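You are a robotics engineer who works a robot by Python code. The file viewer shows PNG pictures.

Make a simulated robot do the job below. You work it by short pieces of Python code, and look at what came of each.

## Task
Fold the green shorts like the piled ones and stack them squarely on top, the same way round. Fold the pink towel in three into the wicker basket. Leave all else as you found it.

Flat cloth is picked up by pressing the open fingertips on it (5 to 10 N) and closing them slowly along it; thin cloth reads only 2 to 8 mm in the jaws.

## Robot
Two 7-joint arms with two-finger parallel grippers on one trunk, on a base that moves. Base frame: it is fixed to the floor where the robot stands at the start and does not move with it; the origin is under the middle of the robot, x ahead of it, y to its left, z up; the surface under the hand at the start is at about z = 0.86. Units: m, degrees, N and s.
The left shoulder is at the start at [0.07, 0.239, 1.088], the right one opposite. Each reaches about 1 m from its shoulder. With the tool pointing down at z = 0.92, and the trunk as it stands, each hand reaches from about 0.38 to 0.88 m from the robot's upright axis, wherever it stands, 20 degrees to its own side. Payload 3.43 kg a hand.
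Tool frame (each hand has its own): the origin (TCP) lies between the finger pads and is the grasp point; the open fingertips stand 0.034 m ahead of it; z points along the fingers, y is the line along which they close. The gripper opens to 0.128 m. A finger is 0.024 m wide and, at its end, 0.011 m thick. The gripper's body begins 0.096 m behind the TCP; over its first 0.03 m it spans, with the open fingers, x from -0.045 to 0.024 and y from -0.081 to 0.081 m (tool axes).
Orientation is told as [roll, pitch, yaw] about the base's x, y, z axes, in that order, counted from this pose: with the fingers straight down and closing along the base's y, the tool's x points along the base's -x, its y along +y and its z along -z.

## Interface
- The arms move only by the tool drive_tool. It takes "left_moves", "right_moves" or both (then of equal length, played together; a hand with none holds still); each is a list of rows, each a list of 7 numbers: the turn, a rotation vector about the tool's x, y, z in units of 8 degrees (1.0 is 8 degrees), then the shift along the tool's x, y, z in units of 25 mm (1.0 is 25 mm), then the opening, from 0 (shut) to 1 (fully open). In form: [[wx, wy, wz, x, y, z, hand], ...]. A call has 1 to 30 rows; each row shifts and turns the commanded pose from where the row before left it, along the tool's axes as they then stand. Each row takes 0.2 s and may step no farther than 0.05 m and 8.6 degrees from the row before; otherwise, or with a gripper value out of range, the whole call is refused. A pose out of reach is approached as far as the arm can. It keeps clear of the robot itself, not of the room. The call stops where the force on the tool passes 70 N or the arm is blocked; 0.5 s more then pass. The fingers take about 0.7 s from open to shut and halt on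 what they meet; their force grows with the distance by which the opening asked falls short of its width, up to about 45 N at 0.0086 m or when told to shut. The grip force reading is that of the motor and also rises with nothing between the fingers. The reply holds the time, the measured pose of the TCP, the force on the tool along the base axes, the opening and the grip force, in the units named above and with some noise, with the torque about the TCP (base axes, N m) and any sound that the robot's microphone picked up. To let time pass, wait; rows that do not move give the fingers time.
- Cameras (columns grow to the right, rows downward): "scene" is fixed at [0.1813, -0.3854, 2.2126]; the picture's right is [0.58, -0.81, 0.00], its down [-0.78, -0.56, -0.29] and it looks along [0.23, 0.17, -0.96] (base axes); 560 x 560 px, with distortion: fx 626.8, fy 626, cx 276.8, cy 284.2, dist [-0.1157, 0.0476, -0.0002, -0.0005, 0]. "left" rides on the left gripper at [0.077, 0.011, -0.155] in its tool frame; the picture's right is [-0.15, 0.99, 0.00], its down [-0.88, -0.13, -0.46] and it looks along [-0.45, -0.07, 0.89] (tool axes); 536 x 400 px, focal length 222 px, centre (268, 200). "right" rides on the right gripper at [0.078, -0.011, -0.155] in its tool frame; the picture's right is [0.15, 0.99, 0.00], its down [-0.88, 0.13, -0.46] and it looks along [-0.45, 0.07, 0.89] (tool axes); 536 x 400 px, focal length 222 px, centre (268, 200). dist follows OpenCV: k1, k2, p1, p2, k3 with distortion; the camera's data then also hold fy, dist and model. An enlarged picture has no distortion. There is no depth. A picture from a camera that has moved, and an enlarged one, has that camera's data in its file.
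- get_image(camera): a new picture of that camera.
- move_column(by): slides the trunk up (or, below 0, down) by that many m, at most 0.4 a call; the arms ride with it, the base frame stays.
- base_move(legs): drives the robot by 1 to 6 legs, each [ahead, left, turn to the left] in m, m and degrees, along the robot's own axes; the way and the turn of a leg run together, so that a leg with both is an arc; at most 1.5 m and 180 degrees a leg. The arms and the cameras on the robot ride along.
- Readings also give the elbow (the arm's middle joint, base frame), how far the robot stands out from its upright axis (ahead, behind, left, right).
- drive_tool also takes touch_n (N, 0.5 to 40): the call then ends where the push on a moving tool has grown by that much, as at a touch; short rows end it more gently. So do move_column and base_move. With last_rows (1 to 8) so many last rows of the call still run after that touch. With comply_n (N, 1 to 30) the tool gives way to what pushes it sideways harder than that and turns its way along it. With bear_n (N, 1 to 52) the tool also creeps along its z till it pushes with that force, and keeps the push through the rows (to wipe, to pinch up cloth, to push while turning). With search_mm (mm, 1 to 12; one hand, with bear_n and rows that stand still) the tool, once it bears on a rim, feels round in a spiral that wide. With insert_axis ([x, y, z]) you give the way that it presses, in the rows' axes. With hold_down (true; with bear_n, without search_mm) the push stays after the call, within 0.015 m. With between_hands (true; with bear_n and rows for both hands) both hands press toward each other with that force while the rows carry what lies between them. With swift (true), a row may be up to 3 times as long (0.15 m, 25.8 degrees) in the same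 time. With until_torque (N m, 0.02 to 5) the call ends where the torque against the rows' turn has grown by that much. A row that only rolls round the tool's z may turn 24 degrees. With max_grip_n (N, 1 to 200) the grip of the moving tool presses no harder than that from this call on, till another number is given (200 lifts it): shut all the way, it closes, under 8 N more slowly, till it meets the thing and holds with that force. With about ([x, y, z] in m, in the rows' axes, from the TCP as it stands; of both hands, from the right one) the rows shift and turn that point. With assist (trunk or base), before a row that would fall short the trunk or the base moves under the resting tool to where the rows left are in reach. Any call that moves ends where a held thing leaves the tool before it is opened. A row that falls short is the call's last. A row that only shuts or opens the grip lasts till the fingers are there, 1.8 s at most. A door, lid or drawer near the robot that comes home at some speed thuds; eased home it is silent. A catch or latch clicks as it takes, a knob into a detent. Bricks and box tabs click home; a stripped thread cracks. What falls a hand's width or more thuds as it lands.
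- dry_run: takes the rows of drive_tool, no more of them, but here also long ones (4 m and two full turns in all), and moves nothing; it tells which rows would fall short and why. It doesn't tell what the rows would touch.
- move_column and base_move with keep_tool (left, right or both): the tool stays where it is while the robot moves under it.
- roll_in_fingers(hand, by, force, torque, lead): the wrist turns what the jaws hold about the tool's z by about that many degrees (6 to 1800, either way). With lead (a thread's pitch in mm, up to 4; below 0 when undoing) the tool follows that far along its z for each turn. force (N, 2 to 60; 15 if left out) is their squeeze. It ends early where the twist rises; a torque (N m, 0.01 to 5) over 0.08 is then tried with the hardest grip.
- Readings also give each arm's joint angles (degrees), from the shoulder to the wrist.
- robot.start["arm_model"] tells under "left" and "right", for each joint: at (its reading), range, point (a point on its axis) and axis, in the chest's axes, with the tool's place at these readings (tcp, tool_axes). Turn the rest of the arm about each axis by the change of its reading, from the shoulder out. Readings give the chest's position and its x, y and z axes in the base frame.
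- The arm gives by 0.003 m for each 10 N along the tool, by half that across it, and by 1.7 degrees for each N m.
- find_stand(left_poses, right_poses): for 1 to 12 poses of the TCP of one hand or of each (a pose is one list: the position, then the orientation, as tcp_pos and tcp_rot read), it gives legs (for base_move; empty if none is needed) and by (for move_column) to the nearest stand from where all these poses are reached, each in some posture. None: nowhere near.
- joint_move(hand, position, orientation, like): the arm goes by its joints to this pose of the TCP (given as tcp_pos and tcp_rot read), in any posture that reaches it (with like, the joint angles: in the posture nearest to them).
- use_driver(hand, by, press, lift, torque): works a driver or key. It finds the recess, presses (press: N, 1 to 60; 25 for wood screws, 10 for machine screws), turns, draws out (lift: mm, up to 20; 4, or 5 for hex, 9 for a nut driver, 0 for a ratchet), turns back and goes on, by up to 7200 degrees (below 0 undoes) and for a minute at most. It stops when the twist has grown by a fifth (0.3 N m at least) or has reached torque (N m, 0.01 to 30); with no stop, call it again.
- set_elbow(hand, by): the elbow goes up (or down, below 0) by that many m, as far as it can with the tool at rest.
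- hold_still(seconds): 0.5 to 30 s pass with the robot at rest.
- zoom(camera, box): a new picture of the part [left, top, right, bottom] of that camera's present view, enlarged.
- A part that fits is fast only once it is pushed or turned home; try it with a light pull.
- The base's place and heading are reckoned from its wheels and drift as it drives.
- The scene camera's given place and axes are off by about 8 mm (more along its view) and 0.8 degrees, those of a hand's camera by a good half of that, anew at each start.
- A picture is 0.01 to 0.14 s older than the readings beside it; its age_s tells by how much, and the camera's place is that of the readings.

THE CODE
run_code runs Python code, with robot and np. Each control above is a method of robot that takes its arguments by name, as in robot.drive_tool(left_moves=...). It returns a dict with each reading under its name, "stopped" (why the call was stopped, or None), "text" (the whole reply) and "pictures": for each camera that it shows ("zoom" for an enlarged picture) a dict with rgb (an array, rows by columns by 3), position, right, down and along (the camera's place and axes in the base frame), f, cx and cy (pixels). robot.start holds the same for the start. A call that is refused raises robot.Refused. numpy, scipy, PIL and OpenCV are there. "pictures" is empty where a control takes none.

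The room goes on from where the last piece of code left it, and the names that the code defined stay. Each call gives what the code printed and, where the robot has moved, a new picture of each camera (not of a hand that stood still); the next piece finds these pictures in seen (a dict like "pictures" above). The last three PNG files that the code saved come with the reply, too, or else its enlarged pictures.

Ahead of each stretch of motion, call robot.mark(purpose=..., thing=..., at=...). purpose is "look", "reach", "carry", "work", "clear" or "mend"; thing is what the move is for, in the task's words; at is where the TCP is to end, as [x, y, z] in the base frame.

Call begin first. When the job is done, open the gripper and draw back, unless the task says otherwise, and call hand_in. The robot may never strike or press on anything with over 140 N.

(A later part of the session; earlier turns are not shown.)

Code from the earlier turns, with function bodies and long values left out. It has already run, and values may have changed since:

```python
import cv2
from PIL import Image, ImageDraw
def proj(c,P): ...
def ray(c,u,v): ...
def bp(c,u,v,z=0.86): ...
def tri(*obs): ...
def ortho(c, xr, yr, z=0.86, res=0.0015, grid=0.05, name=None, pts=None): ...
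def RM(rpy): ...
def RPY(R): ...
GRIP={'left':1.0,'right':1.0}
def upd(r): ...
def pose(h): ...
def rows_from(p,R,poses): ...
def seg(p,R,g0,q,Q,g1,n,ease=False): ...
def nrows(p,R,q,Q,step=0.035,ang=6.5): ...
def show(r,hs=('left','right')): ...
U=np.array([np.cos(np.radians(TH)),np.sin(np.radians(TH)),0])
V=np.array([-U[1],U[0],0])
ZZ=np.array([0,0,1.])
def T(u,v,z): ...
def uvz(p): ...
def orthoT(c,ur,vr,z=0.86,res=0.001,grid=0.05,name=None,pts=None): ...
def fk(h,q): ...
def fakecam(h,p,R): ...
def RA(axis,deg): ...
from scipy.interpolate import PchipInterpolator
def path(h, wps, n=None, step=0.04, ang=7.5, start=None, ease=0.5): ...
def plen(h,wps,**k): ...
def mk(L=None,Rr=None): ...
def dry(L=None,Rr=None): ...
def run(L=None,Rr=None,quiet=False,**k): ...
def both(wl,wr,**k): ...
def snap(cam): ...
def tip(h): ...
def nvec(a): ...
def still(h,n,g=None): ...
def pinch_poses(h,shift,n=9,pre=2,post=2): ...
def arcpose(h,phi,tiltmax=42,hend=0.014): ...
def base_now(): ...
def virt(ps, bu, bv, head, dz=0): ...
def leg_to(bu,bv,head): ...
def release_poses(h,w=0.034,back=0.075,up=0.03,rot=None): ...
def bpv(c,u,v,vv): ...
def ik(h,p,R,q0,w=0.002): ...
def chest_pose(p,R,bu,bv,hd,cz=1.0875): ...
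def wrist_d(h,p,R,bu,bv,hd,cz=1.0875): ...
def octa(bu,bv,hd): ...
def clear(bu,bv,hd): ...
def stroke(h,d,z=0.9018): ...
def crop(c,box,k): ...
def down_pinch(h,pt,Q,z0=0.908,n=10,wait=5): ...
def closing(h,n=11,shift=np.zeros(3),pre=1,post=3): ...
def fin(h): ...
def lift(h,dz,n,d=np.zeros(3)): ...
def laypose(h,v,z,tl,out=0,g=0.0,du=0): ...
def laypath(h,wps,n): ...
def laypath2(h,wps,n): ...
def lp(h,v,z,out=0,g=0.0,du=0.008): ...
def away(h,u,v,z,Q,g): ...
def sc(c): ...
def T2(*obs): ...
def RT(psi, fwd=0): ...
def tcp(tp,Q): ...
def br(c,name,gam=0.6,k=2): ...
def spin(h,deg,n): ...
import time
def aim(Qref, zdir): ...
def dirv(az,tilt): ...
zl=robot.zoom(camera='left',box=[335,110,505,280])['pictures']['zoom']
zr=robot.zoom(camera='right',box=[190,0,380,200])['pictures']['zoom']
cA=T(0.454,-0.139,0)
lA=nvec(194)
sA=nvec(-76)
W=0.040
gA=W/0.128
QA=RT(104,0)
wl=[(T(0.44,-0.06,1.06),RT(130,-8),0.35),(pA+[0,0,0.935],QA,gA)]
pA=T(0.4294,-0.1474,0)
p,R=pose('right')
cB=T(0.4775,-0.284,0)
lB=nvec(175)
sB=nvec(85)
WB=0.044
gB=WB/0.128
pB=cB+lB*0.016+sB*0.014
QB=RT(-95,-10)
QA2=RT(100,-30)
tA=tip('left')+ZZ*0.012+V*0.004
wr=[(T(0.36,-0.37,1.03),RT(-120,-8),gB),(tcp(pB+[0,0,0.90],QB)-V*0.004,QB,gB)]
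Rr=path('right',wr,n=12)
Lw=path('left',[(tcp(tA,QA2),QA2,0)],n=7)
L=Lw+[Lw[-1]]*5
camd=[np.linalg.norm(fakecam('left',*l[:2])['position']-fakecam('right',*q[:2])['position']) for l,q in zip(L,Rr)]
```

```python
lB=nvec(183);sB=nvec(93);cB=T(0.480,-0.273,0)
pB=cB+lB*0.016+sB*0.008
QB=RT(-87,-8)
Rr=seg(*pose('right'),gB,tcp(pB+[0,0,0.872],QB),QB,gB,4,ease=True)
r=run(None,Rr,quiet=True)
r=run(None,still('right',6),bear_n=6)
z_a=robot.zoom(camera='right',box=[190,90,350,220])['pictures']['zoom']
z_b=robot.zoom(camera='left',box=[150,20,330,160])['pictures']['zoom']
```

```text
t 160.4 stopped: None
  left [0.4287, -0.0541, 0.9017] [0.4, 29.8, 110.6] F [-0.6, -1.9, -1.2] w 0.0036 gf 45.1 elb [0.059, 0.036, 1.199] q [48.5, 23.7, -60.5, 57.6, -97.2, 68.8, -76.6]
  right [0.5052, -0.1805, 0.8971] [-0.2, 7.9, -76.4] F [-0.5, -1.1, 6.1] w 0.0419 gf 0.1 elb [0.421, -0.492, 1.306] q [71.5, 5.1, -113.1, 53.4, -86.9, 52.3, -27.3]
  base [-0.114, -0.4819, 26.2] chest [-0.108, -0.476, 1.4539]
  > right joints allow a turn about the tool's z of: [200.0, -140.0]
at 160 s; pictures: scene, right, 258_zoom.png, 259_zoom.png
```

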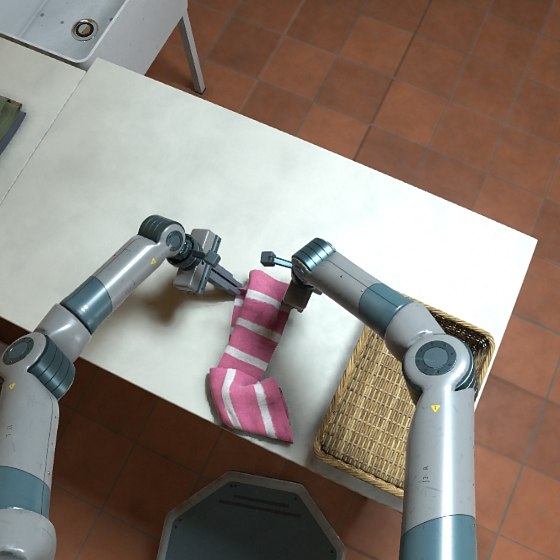

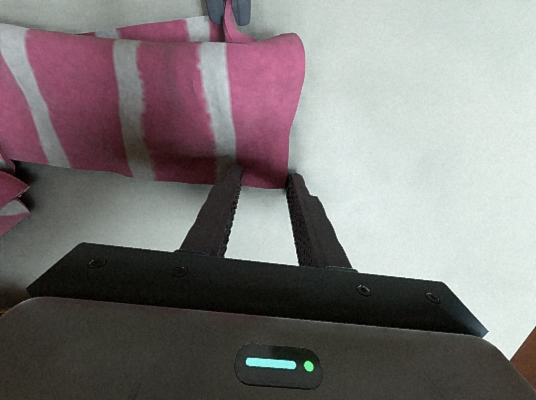

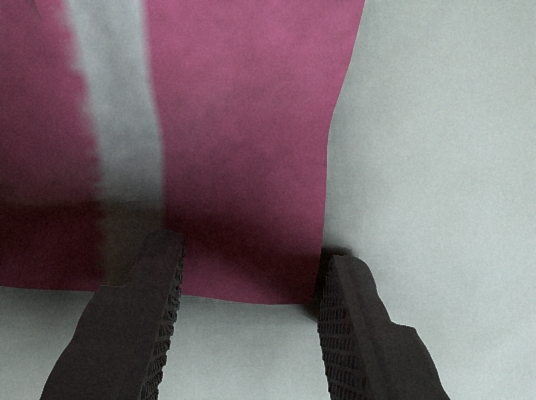

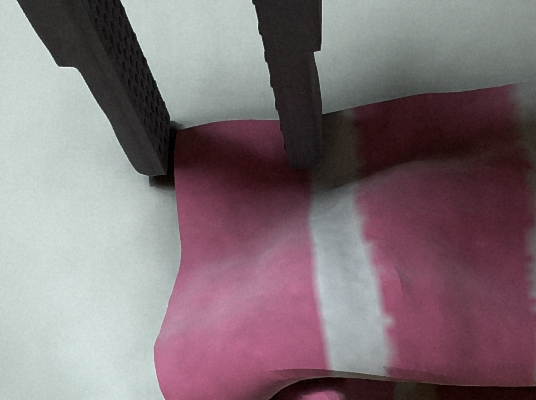

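```python
GRIP['right']=0.0419/0.128
r=run(None,closing('right',n=6,shift=lB*0.016,pre=1,post=3),bear_n=6)
z_b=robot.zoom(camera='left',box=[150,20,330,160])['pictures']['zoom']
print(uvz(tip('left')),uvz(tip('right')))
```

```text
t 162.5 stopped: None
  left [0.4288, -0.0538, 0.9017] [0.4, 29.8, 110.6] F [-0.9, -2.2, -1.0] w 0.0036 gf 45.2 elb [0.059, 0.036, 1.199] q [48.5, 23.7, -60.5, 57.7, -97.2, 68.8, -76.6]
  right [0.4897, -0.1834, 0.8975] [0.1, 8.0, -76.4] F [1.6, 1.6, 6.5] w 0.0039 gf 44.8 elb [0.426, -0.499, 1.311] q [72.2, 6.3, -114.4, 58.5, -89.2, 51.0, -22.5]
  base [-0.1139, -0.4818, 26.2] chest [-0.1078, -0.4757, 1.4538]
  > right joints allow a turn about the tool's z of: [200.0, -140.0]
[ 0.41480205 -0.14699445  0.87219669] [ 0.44834285 -0.26405942  0.86383094]
at 163 s; pictures: scene, right, 262_zoom.png
```

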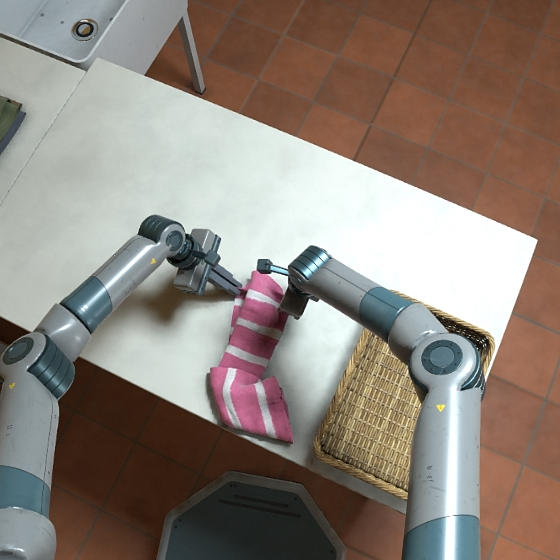

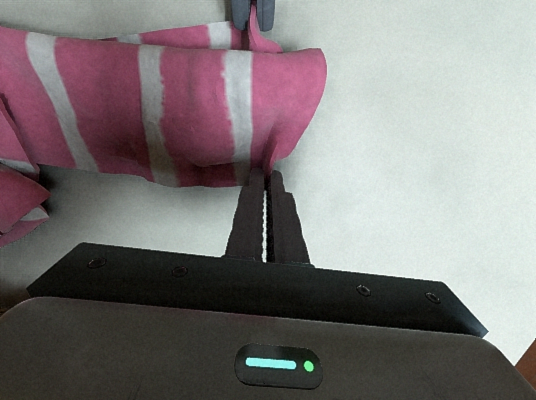

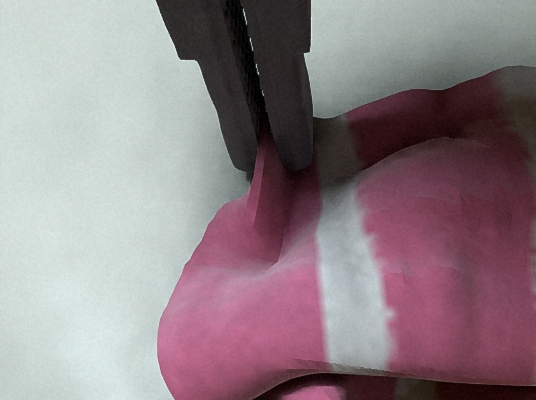

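```python
def pair(c,ang,d,z,lean=0,tilt=0):
    # ang: azimuth from the left hand to the right one; lean: tops outward; tilt about the held edge
    c=T(c[0],c[1],z);e=nvec(ang)
    Ql=RA(e,tilt)@RT(ang+180,-lean);Qr=RA(e,tilt)@RT(ang,-lean)
    return (tcp(c-e*d/2,Ql),Ql,0.0),(tcp(c+e*d/2,Qr),Qr,0.0)
w=[pair((0.43,-0.205),-78,0.17,0.92,14),pair((0.415,-0.205),-70,0.225,1.02,6),pair((0.40,-0.21),-58,0.235,1.12,3)]
L,Rr=both([x[0] for x in w],[x[1] for x in w],step=0.03)
camd=[np.linalg.norm(fakecam('left',*l[:2])['position']-fakecam('right',*q[:2])['position']) for l,q in zip(L,Rr)];print(np.round(camd,3))
if dry(L,Rr):
    robot.mark(purpose='work',thing='pink towel, spread and lifted by its end',at=w[-1][1][0].tolist())
    r=run(L,Rr)
    zs=sc(robot.zoom(camera='scene',box=[130,190,390,450])['pictures']['zoom'])
```

```text
[0.104 0.109 0.111 0.112 0.114 0.113 0.111 0.11  0.108 0.104 0.1  ]
dry: every row is in reach
t 165.4 stopped: None
  left [0.3504, -0.0458, 1.1543] [0.0, 3.1, 132.0] F [0.3, 0.0, -0.9] w 0.0036 gf 44.9 elb [0.047, 0.121, 1.322] q [66.9, 36.0, -65.5, 102.9, -105.8, 100.6, -13.3]
  right [0.5121, -0.2239, 1.1511] [0.0, 3.2, -47.8] F [-0.3, 0.6, -0.2] w 0.0038 gf 45.0 elb [0.472, -0.561, 1.479] q [95.0, 16.7, -108.7, 80.4, -80.0, 71.4, -44.7]
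  base [-0.114, -0.4819, 26.2] chest [-0.1071, -0.4755, 1.4528]
  > left joints allow a turn about the tool's z of: [160.0, -190.0]
  > right joints allow a turn about the tool's z of: [230.0, -120.0]
at 166 s; pictures: scene, right, left, 266_zoom.png
```

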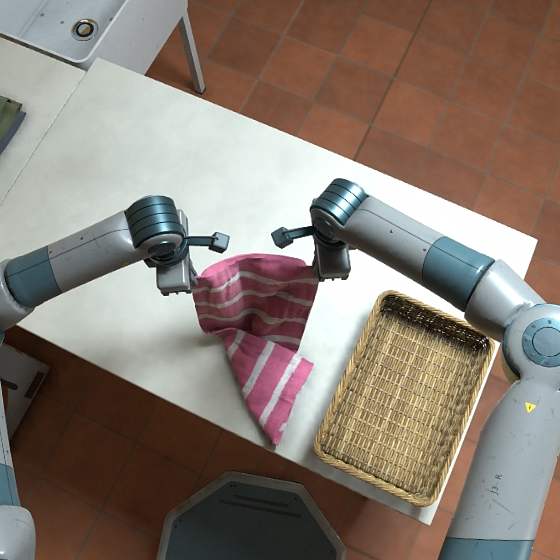

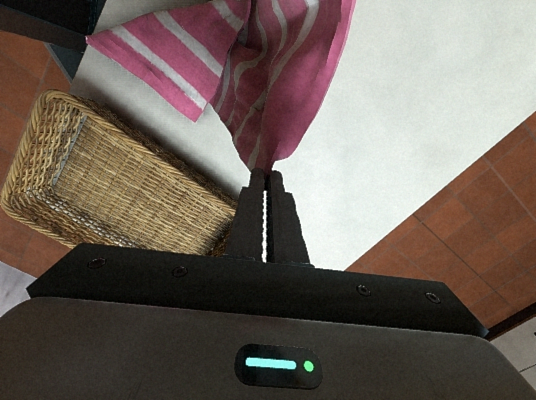

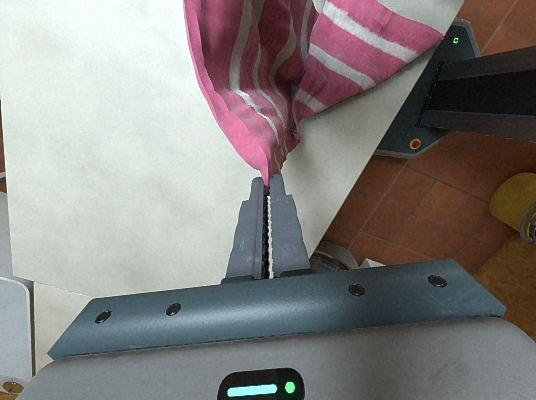

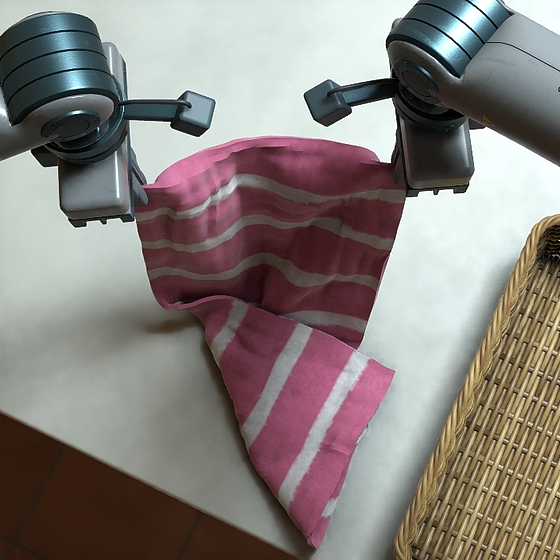

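```python
w=[pair((0.385,-0.22),-40,0.255,1.24,2),pair((0.365,-0.25),-18,0.262,1.38,0),pair((0.355,-0.30),0,0.265,1.475,0)]
L,Rr=both([x[0] for x in w],[x[1] for x in w],step=0.028)
print(len(L))
if dry(L,Rr):
    r=run(L,Rr)
    zs=sc(robot.zoom(camera='scene',box=[200,150,480,430])['pictures']['zoom'])
```

```text
18
dry: every row is in reach
t 171.3 stopped: None
  left [0.2747, -0.2568, 1.508] [0.0, -0.1, -169.4] F [0.2, 0.0, -0.4] w 0.0035 gf 45.1 elb [0.106, 0.027, 1.671] q [121.0, 20.1, -80.3, 106.2, -55.9, 99.8, 75.9]
  right [0.5341, -0.2062, 1.5093] [-0.3, 0.2, 10.4] F [-0.5, 0.2, -0.1] w 0.0036 gf 45.3 elb [0.407, -0.507, 1.645] q [116.9, 6.5, -93.9, 51.4, -68.4, 106.0, -117.0]
  base [-0.114, -0.4819, 26.2] chest [-0.1072, -0.4762, 1.4526]
  > left joints allow a turn about the tool's z of: [250.0, -150.0]
  > right joints allow a turn about the tool's z of: [300.0, -50.0]
at 171 s; pictures: scene, right, left, 270_zoom.png
```

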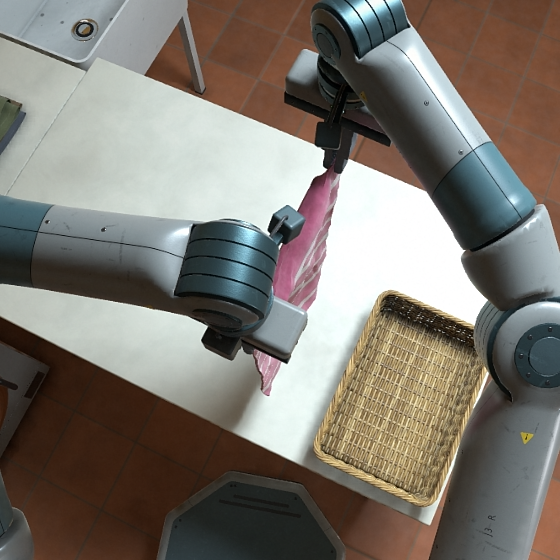

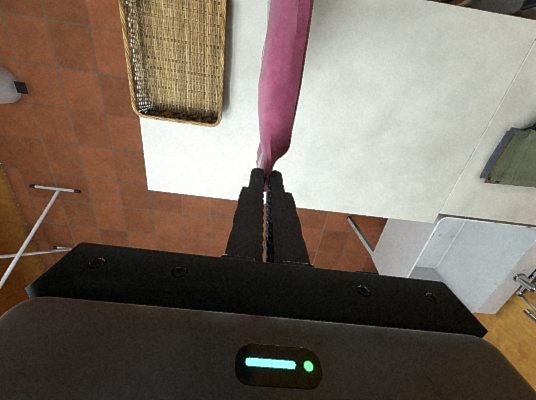

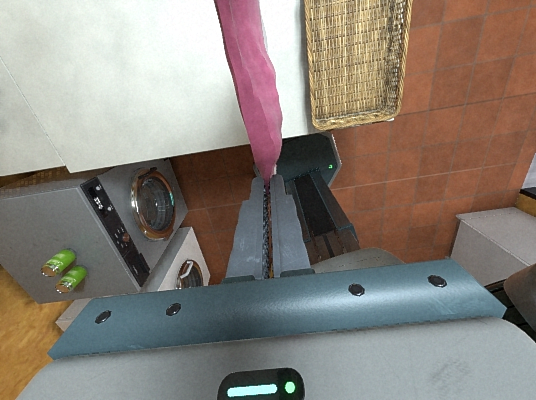

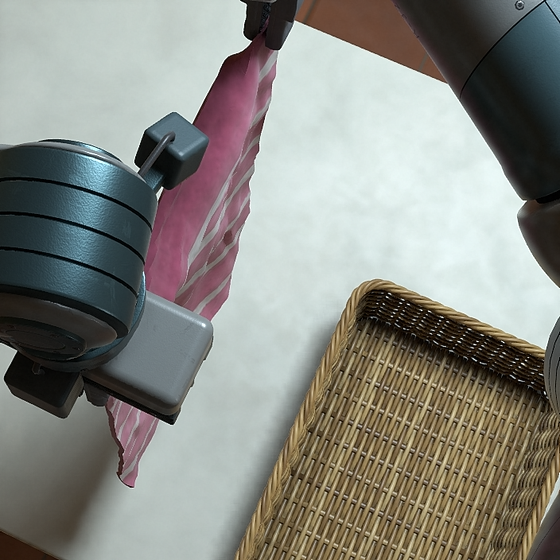

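```python
zr=robot.zoom(camera='right',box=[90,0,290,150])['pictures']['zoom'];zl=robot.zoom(camera='left',box=[260,0,460,150])['pictures']['zoom']
orthoT(zr,(0.12,0.6),(-0.75,-0.38),z=0.868,res=0.0006,name='o1.png');orthoT(zl,(0.12,0.6),(-0.75,-0.38),z=0.868,res=0.0006,name='o2.png')
zs=sc(robot.zoom(camera='scene',box=[230,160,400,410])['pictures']['zoom']);br(zs,'o3.png',0.8,1.6)
print(uvz(zr['position']),uvz(zl['position']))
print(proj(zs,[T(0.205,-0.30,0.985),T(0.505,-0.30,0.985),tip('right'),tip('left')])*1.6)
```

```text
[ 0.41061659 -0.31093232  1.6645    ] [ 0.30167009 -0.31401605  1.6634    ]
[[231.83776276 878.68045351]
 [458.47850566 404.34187747]
 [523.29599589  37.99147477]
 [212.6888339  687.00642751]]
at 174 s; pictures: o1.png, o2.png, o3.png
```

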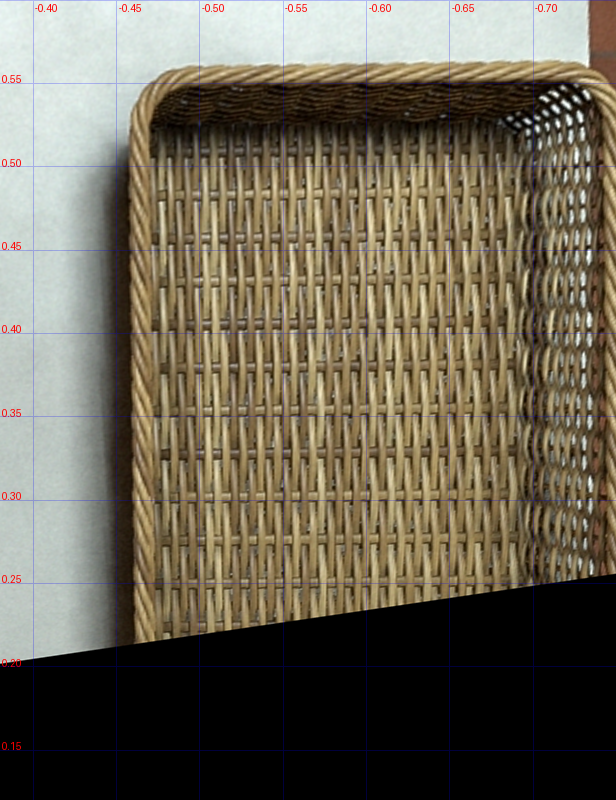

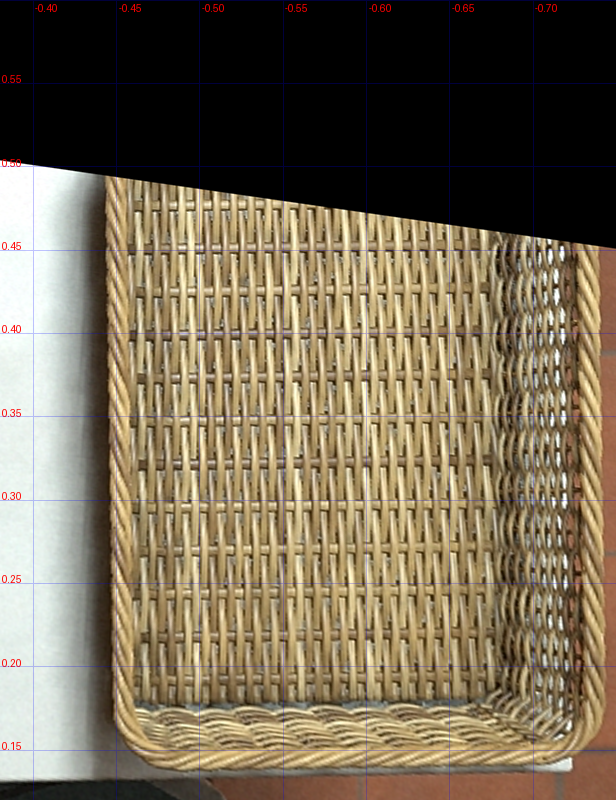

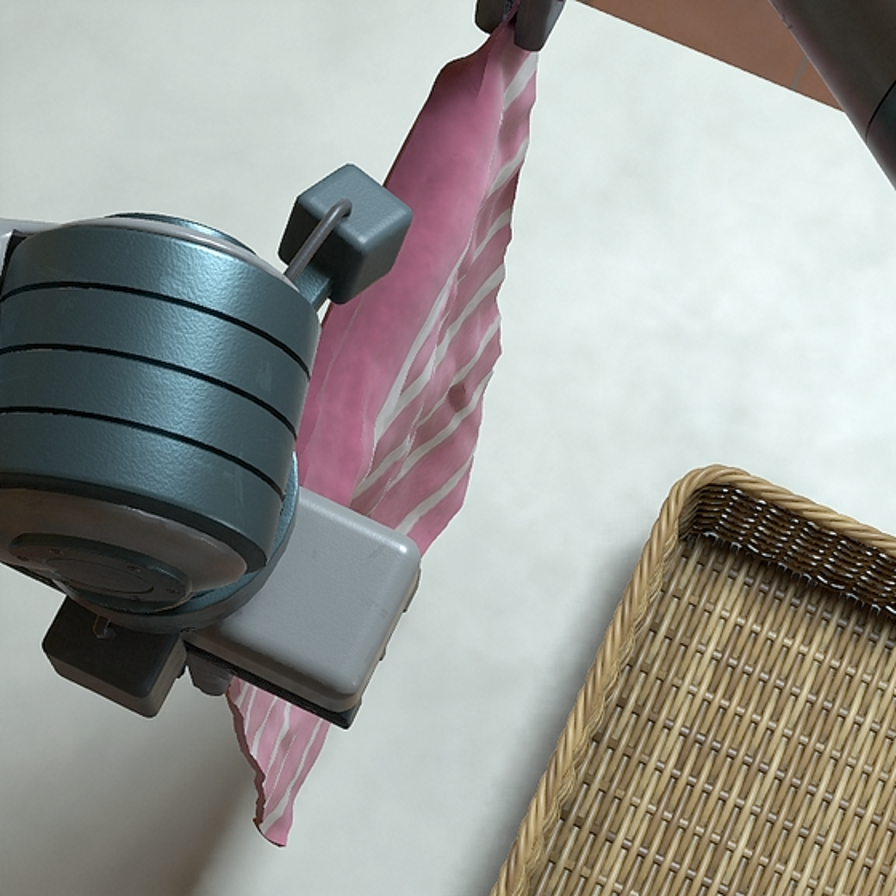

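```python
zs=sc(robot.zoom(camera='scene',box=[255,165,395,325])['pictures']['zoom']);br(zs,'o1.png',1.0,2.0)
zs2=sc(robot.zoom(camera='scene',box=[235,335,305,405])['pictures']['zoom']);br(zs2,'o2.png',1.0,1.0)
print(proj(zs,[T(0.50,-0.30,z) for z in 1.475-np.array([0.022+0.071*i for i in range(7)]+[0.49])])*2)
```

```text
[[655.84577819  42.13769292]
 [623.26625328 199.00546151]
 [595.23804854 333.95899286]
 [570.86971056 451.2905627 ]
 [549.4883261  554.24019379]
 [530.57642036 645.29948521]
 [513.72952582 726.41591529]
 [504.60260622 770.36129252]]
at 174 s; pictures: o1.png, o2.png
```

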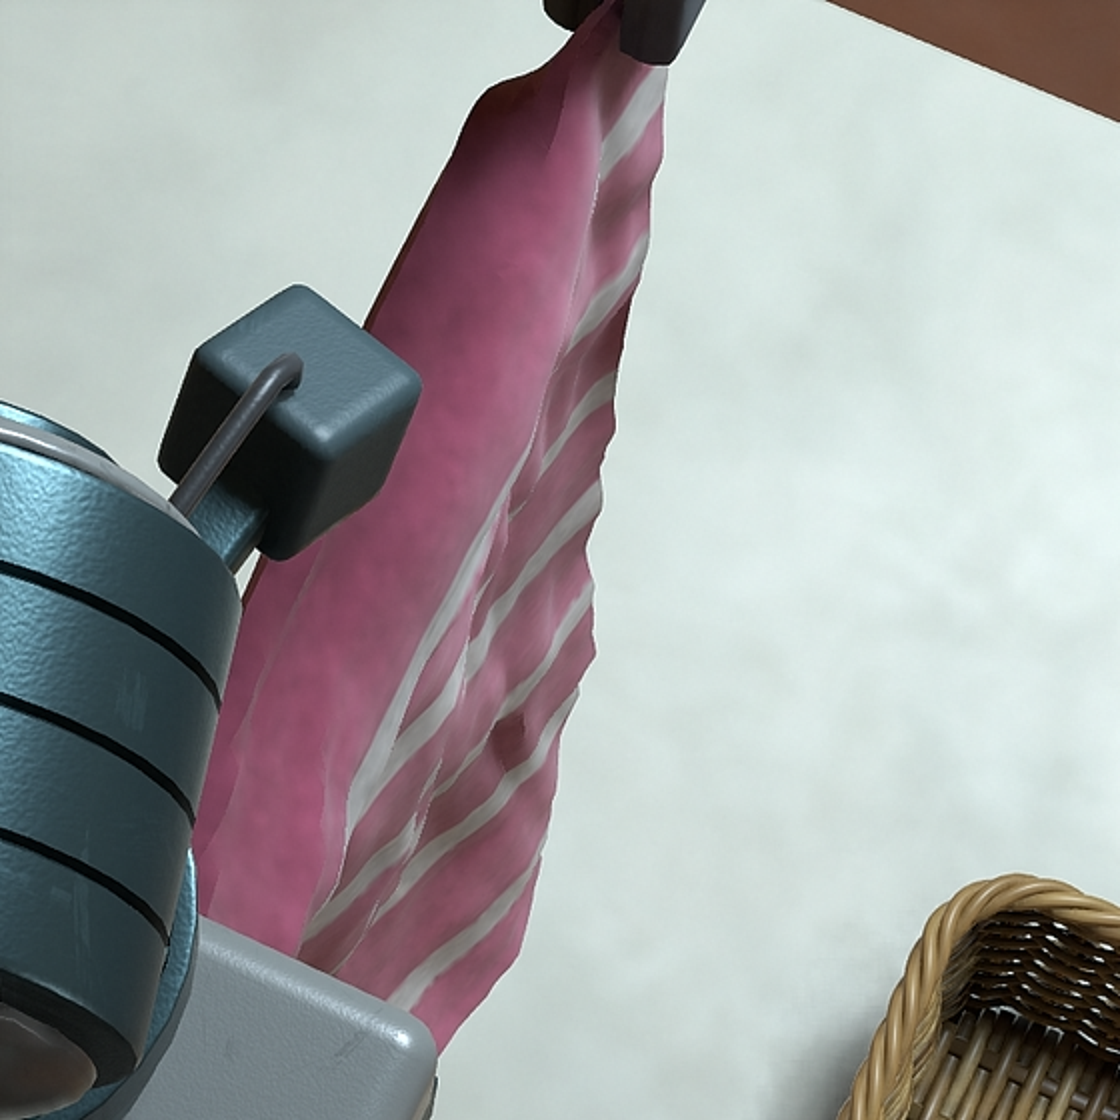

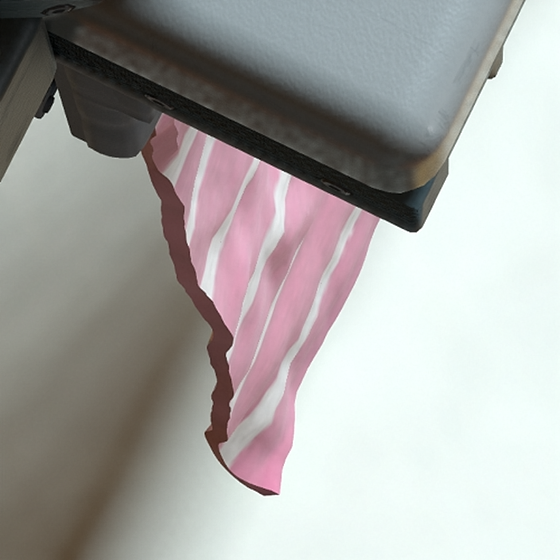

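```python
UC=0.352
def ppath(wps,n,ease=1.0):
    # wps rows: v,z,d,tilt,uc
    W_=np.array(wps,float);s=np.r_[0,np.cumsum(np.maximum(np.linalg.norm(np.diff(W_[:,:2],axis=0),axis=1),1e-3))];f=PchipInterpolator(s,W_);L=[];Rr=[]
    for i in range(1,n+1):
        t=i/n;t=(1-ease)*t+ease*(0.5-0.5*np.cos(np.pi*t));v,z,d,tl,uc=f(min(s[-1],s[-1]*t))
        a_,b_=pair((uc,v),0,d,z,0,tl);L.append(a_);Rr.append(b_)
    return L,Rr
L,Rr=ppath([(-0.30,1.475,0.265,0,0.355),(-0.40,1.485,0.269,0,0.354),(-0.475,1.478,0.272,0,UC),(-0.495,1.44,0.273,0,UC),(-0.492,1.385,0.273,0,UC)],20)
if dry(L,Rr):
    robot.mark(purpose='carry',thing='pink towel, into the wicker basket',at=Rr[-1][0].tolist())
    r=run(L,Rr)
    zs=sc(robot.zoom(camera='scene',box=[300,220,540,500])['pictures']['zoom']);br(zs,'o1.png',0.9,1.8)
```

```text
dry: every row is in reach
t 178.7 stopped: None
  left [0.3013, -0.4444, 1.4185] [0.0, -0.1, -169.4] F [1.1, -0.5, -0.2] w 0.0035 gf 44.9 elb [0.202, -0.12, 1.661] q [119.0, -3.3, -85.6, 101.7, -61.3, 86.5, 89.6]
  right [0.5688, -0.3954, 1.4182] [0.2, 0.1, 10.5] F [-0.5, 0.0, -0.1] w 0.0036 gf 45.0 elb [0.454, -0.714, 1.607] q [115.7, 35.4, -99.9, 86.1, -69.7, 96.4, -114.1]
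  base [-0.1139, -0.4819, 26.2] chest [-0.1066, -0.4785, 1.4526]
  > left joints allow a turn about the tool's z of: [270.0, -130.0]
  > right joints allow a turn about the tool's z of: [300.0, -60.0]
at 179 s; pictures: scene, right, left, o1.png
```

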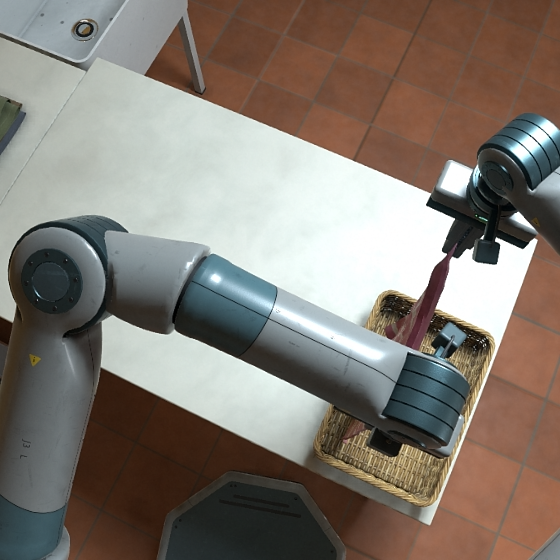

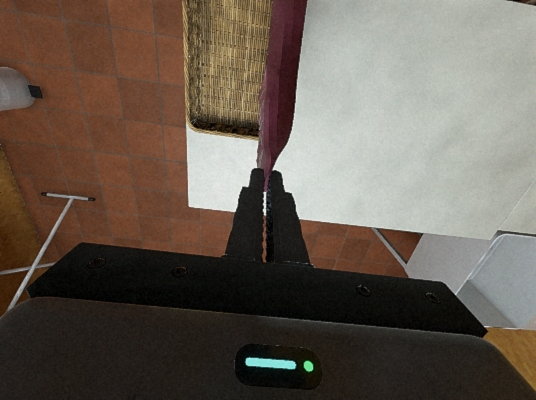

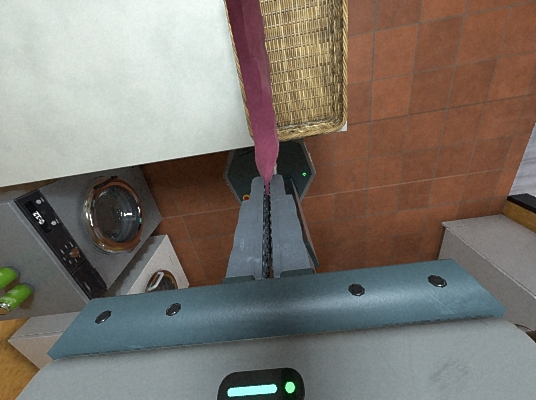

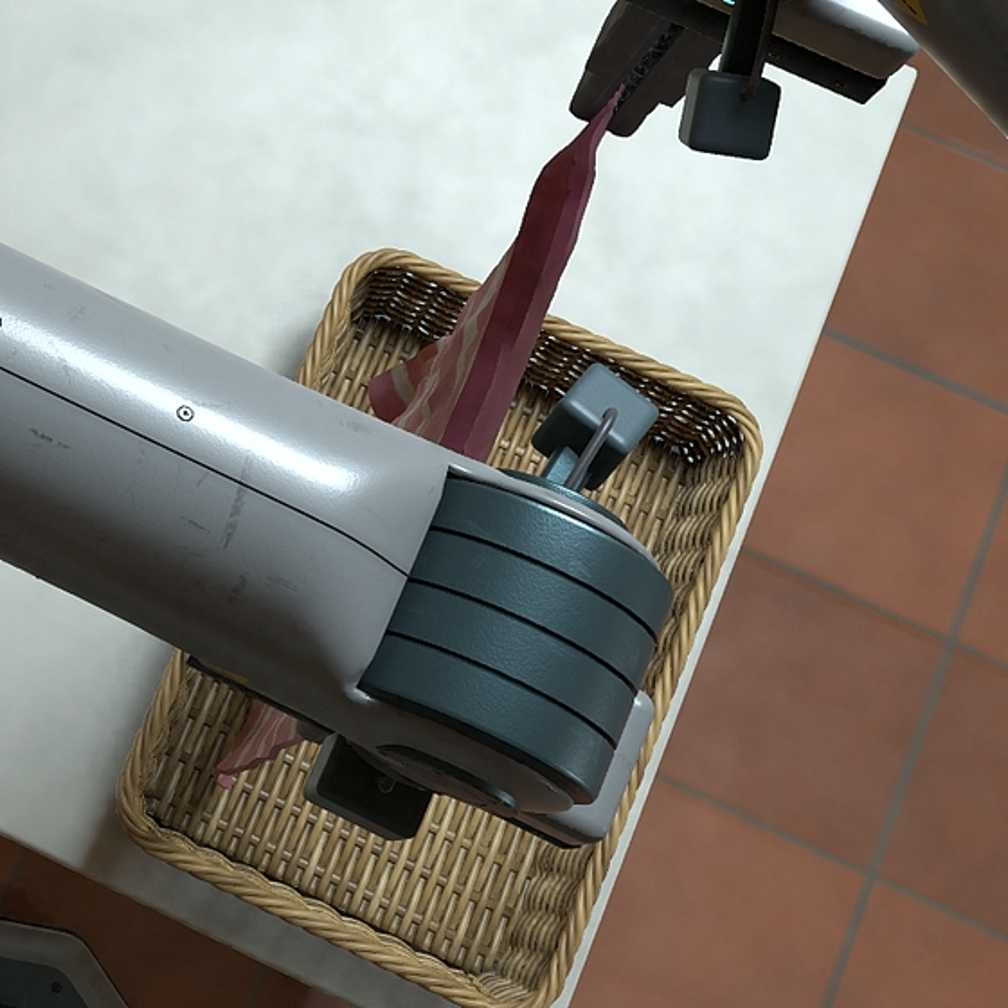

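```python
print(uvz(bp(zs,225/1.8,785/1.8,0.89)),uvz(bp(zs,370/1.8,382/1.8,0.89)))
L,Rr=ppath([(-0.492,1.385,0.273,0,UC),(-0.486,1.362,0.273,0,UC),(-0.505,1.347,0.273,0,UC),(-0.54,1.325,0.273,0,UC),(-0.60,1.262,0.273,0,UC),(-0.625,1.232,0.273,0,UC)],14,ease=0.6)
robot.mark(purpose='work',thing='pink towel, folded in three in the basket',at=pair((UC,-0.62),0,0.273,0.895)[1][0].tolist())
r=run(L,Rr)
def views(z=0.872):
    global zr,zl,zs
    zr=robot.zoom(camera='right',box=[160,0,400,180])['pictures']['zoom'];zl=robot.zoom(camera='left',box=[140,0,380,180])['pictures']['zoom']
    zs=sc(robot.zoom(camera='scene',box=[300,280,520,520])['pictures']['zoom'])
    ims=[orthoT(c,(0.14,0.57),(-0.73,-0.41),z=z,res=0.0007) for c in (zl,zr,zs)]
    I=Image.new('RGB',(sum(i.width for i in ims),ims[0].height));x=0
    for i in ims: I.paste(i,(x,0));x+=i.width
    I.save('o1.png')
views()
```

```text
[ 0.22348482 -0.49216851  0.89      ] [ 0.48344311 -0.47633337  0.89      ]
t 182.7 stopped: None
  left [0.3257, -0.5763, 1.2661] [-0.2, 0.3, -169.5] F [0.1, 0.2, -0.1] w 0.0035 gf 44.8 elb [0.262, -0.246, 1.55] q [105.0, -22.8, -93.2, 90.9, -76.8, 81.1, 96.4]
  right [0.594, -0.5273, 1.2653] [0.2, 0.0, 10.5] F [-0.7, 0.3, 0.2] w 0.0036 gf 45.0 elb [0.444, -0.833, 1.524] q [106.6, 53.2, -106.1, 99.0, -80.8, 85.6, -120.0]
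  base [-0.1139, -0.4819, 26.2] chest [-0.1061, -0.4808, 1.4525]
  > left joints allow a turn about the tool's z of: [270.0, -50.0]
  > right joints allow a turn about the tool's z of: [300.0, -50.0]
at 183 s; pictures: scene, right, left, o1.png
```

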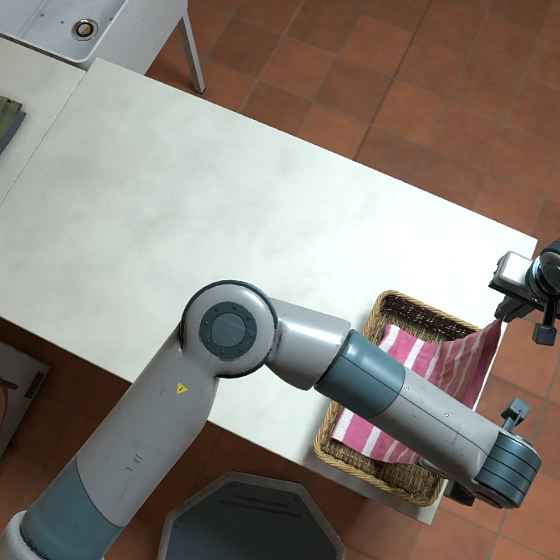

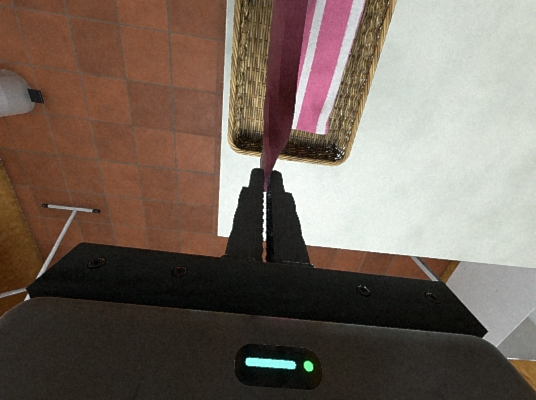

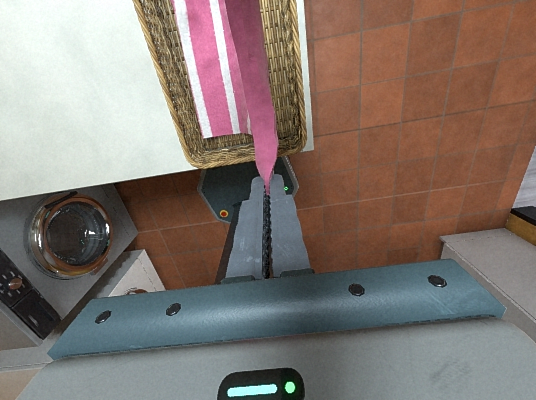

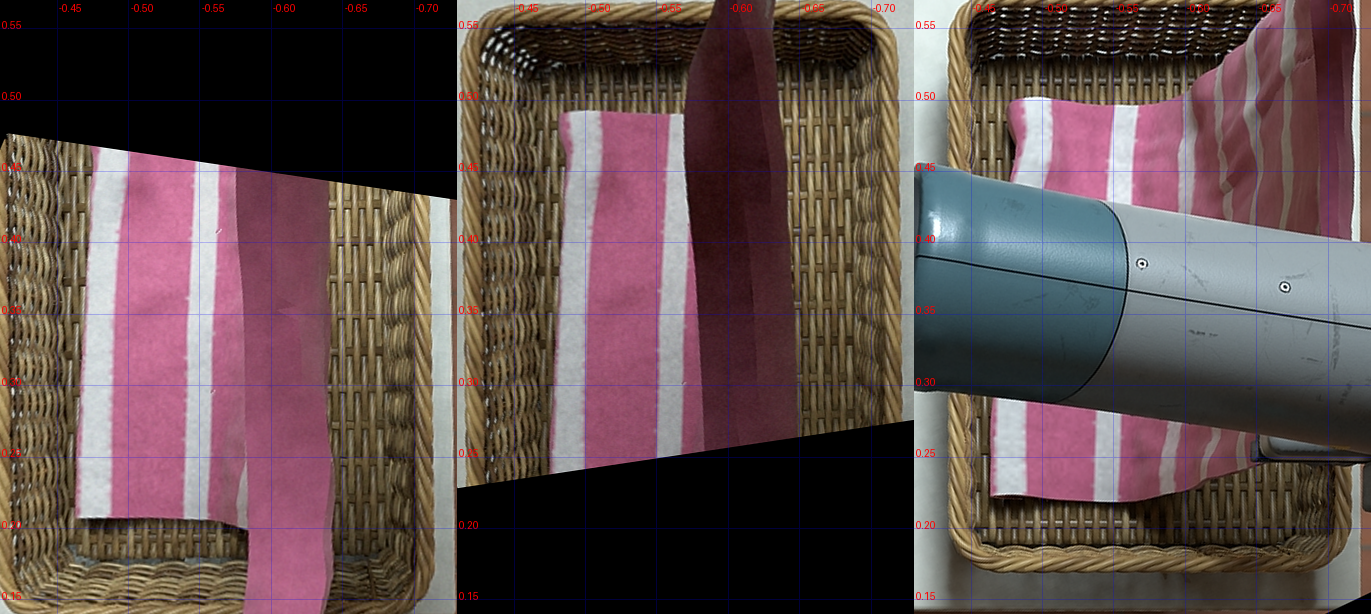

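```python
robot.mark(purpose='mend',thing='pink towel, tucked end',at=pair((UC,-0.467),0,0.273,1.398)[1][0].tolist())
L,Rr=ppath([(-0.625,1.232,0.273,0,UC),(-0.565,1.305,0.273,0,UC),(-0.51,1.37,0.273,0,UC),(-0.483,1.398,0.273,0,UC),(-0.468,1.398,0.273,0,UC)],13,ease=0.9)
r=run(L,Rr)
z1=sc(robot.zoom(camera='scene',box=[350,280,450,380])['pictures']['zoom']);z2=sc(robot.zoom(camera='scene',box=[305,385,405,485])['pictures']['zoom'])
```

```text
t 186.3 stopped: None
  left [0.2967, -0.4209, 1.4318] [-0.1, -0.1, -169.7] F [0.8, -0.4, -0.3] w 0.0035 gf 45.0 elb [0.205, -0.096, 1.639] q [115.2, -0.6, -80.2, 103.2, -63.5, 92.8, 90.6]
  right [0.5644, -0.3714, 1.4319] [-0.1, -0.1, 10.3] F [-0.6, 0.0, -0.2] w 0.0036 gf 45.1 elb [0.452, -0.689, 1.617] q [116.5, 31.8, -99.8, 83.0, -68.7, 97.2, -113.4]
  base [-0.114, -0.4819, 26.2] chest [-0.1065, -0.4788, 1.4518]
  > left joints allow a turn about the tool's z of: [270.0, -140.0]
  > right joints allow a turn about the tool's z of: [300.0, -60.0]
at 187 s; pictures: scene, right, left, 287_zoom.png, 288_zoom.png
```

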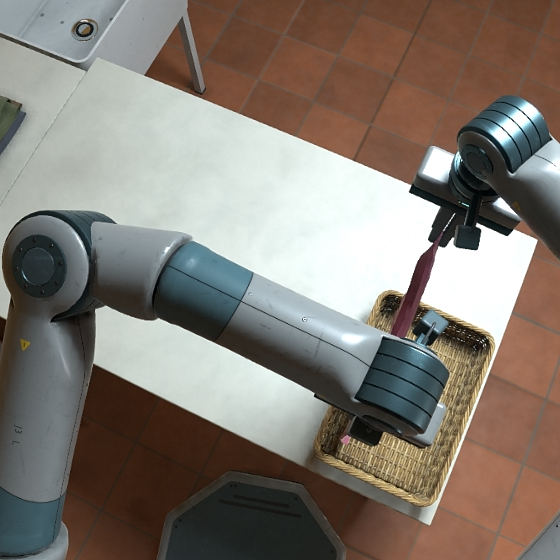

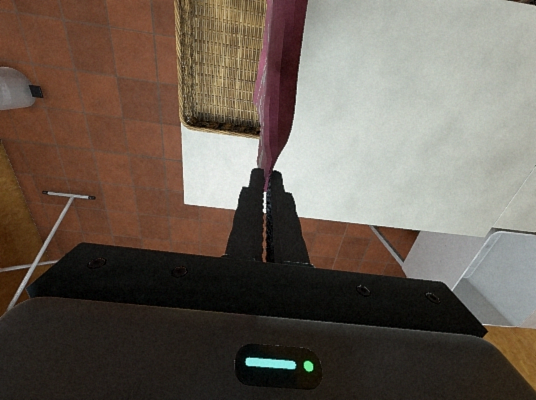

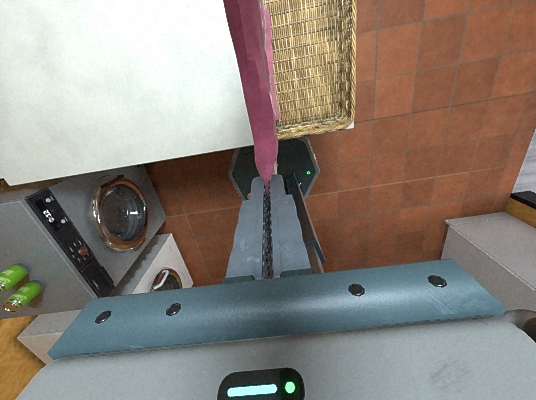

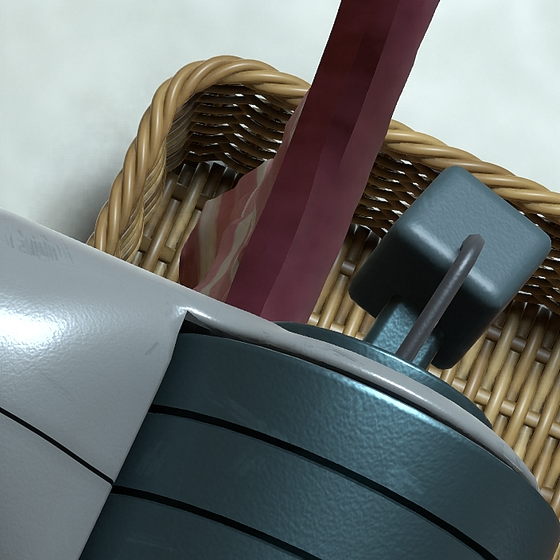

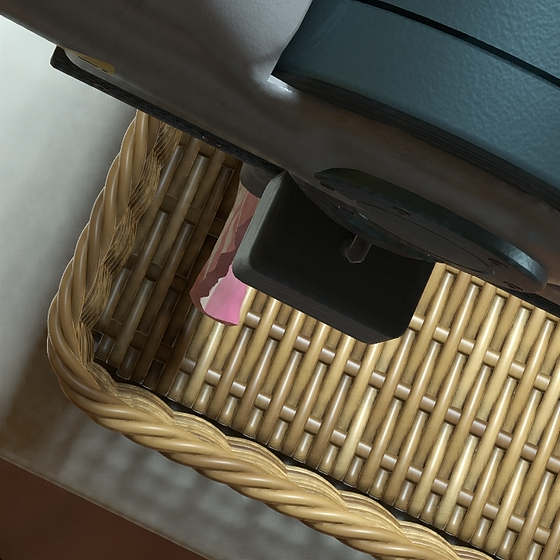

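```python
ims=[];ims2=[]
for i in range(4):
    z2=sc(robot.zoom(camera='scene',box=[320,410,380,470])['pictures']['zoom']);ims.append(cv2.resize(z2['rgb'],(350,350)))
    z3=robot.zoom(camera='left',box=[240,60,340,170])['pictures']['zoom'];ims2.append(cv2.resize(z3['rgb'][:,68:468],(350,350)))
    time.sleep(0.1)
Image.fromarray(np.concatenate([np.concatenate(ims,1),np.concatenate(ims2,1)],0)).save('o1.png')
orthoT(z2,(0.17,0.30),(-0.55,-0.42),z=0.885,res=0.0003,grid=0.02,name='o2.png')
```

```text
at 190 s; pictures: o1.png, o2.png
```

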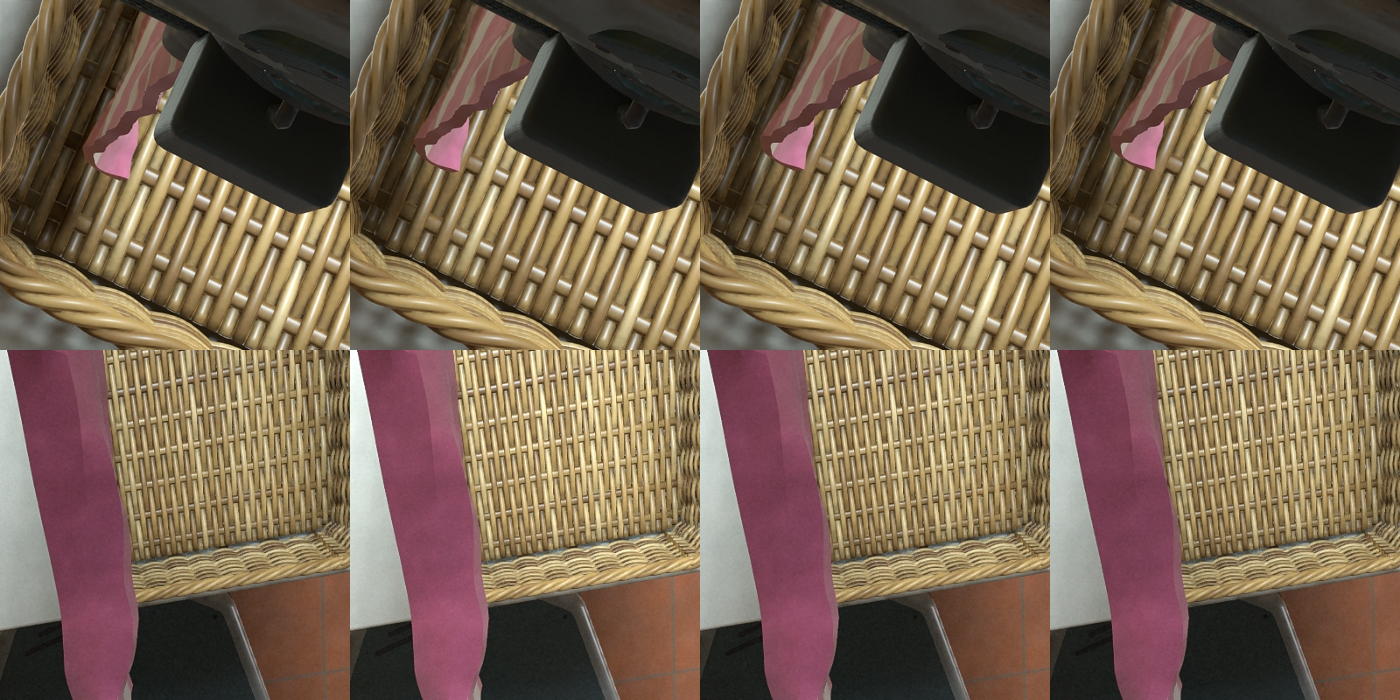

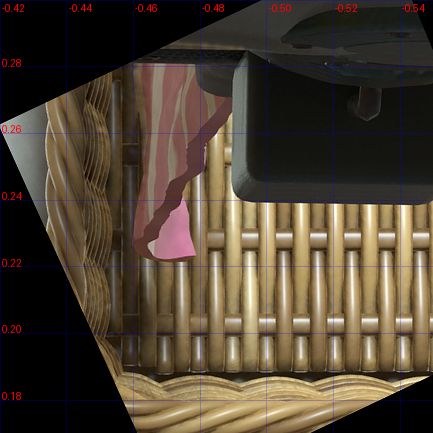

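```python
def prow(ws):
    P_=[pair((UC,v),0,0.273,z,0,tl) for v,z,tl in ws];return [x[0] for x in P_],[x[1] for x in P_]
robot.mark(purpose='work',thing='pink towel, folded in three in the basket',at=pair((UC,-0.62),0,0.273,0.895)[1][0].tolist())
L,Rr=prow([(-0.492,1.392,0),(-0.528,1.372,0),(-0.560,1.346,0),(-0.588,1.316,0),(-0.610,1.285,0),(-0.625,1.258,0),(-0.630,1.245,0)])
r=run(L,Rr);views()
```

```text
t 193.0 stopped: None
  left [0.3258, -0.581, 1.2795] [0.0, -0.1, -169.7] F [1.4, 0.2, 0.0] w 0.0035 gf 45.0 elb [0.262, -0.248, 1.5481] q [104.5, -23.2, -90.9, 89.7, -76.7, 83.5, 96.0]
  right [0.5947, -0.5312, 1.2791] [-0.2, 0.0, 10.3] F [-1.2, 0.3, 0.8] w 0.0036 gf 44.8 elb [0.442, -0.835, 1.532] q [108.2, 53.3, -106.4, 98.8, -80.0, 86.8, -120.3]
  base [-0.1139, -0.4819, 26.2] chest [-0.1062, -0.4803, 1.4528]
  > left joints allow a turn about the tool's z of: [270.0, -50.0]
  > right joints allow a turn about the tool's z of: [300.0, -50.0]
at 193 s; pictures: scene, right, left, o1.png
```

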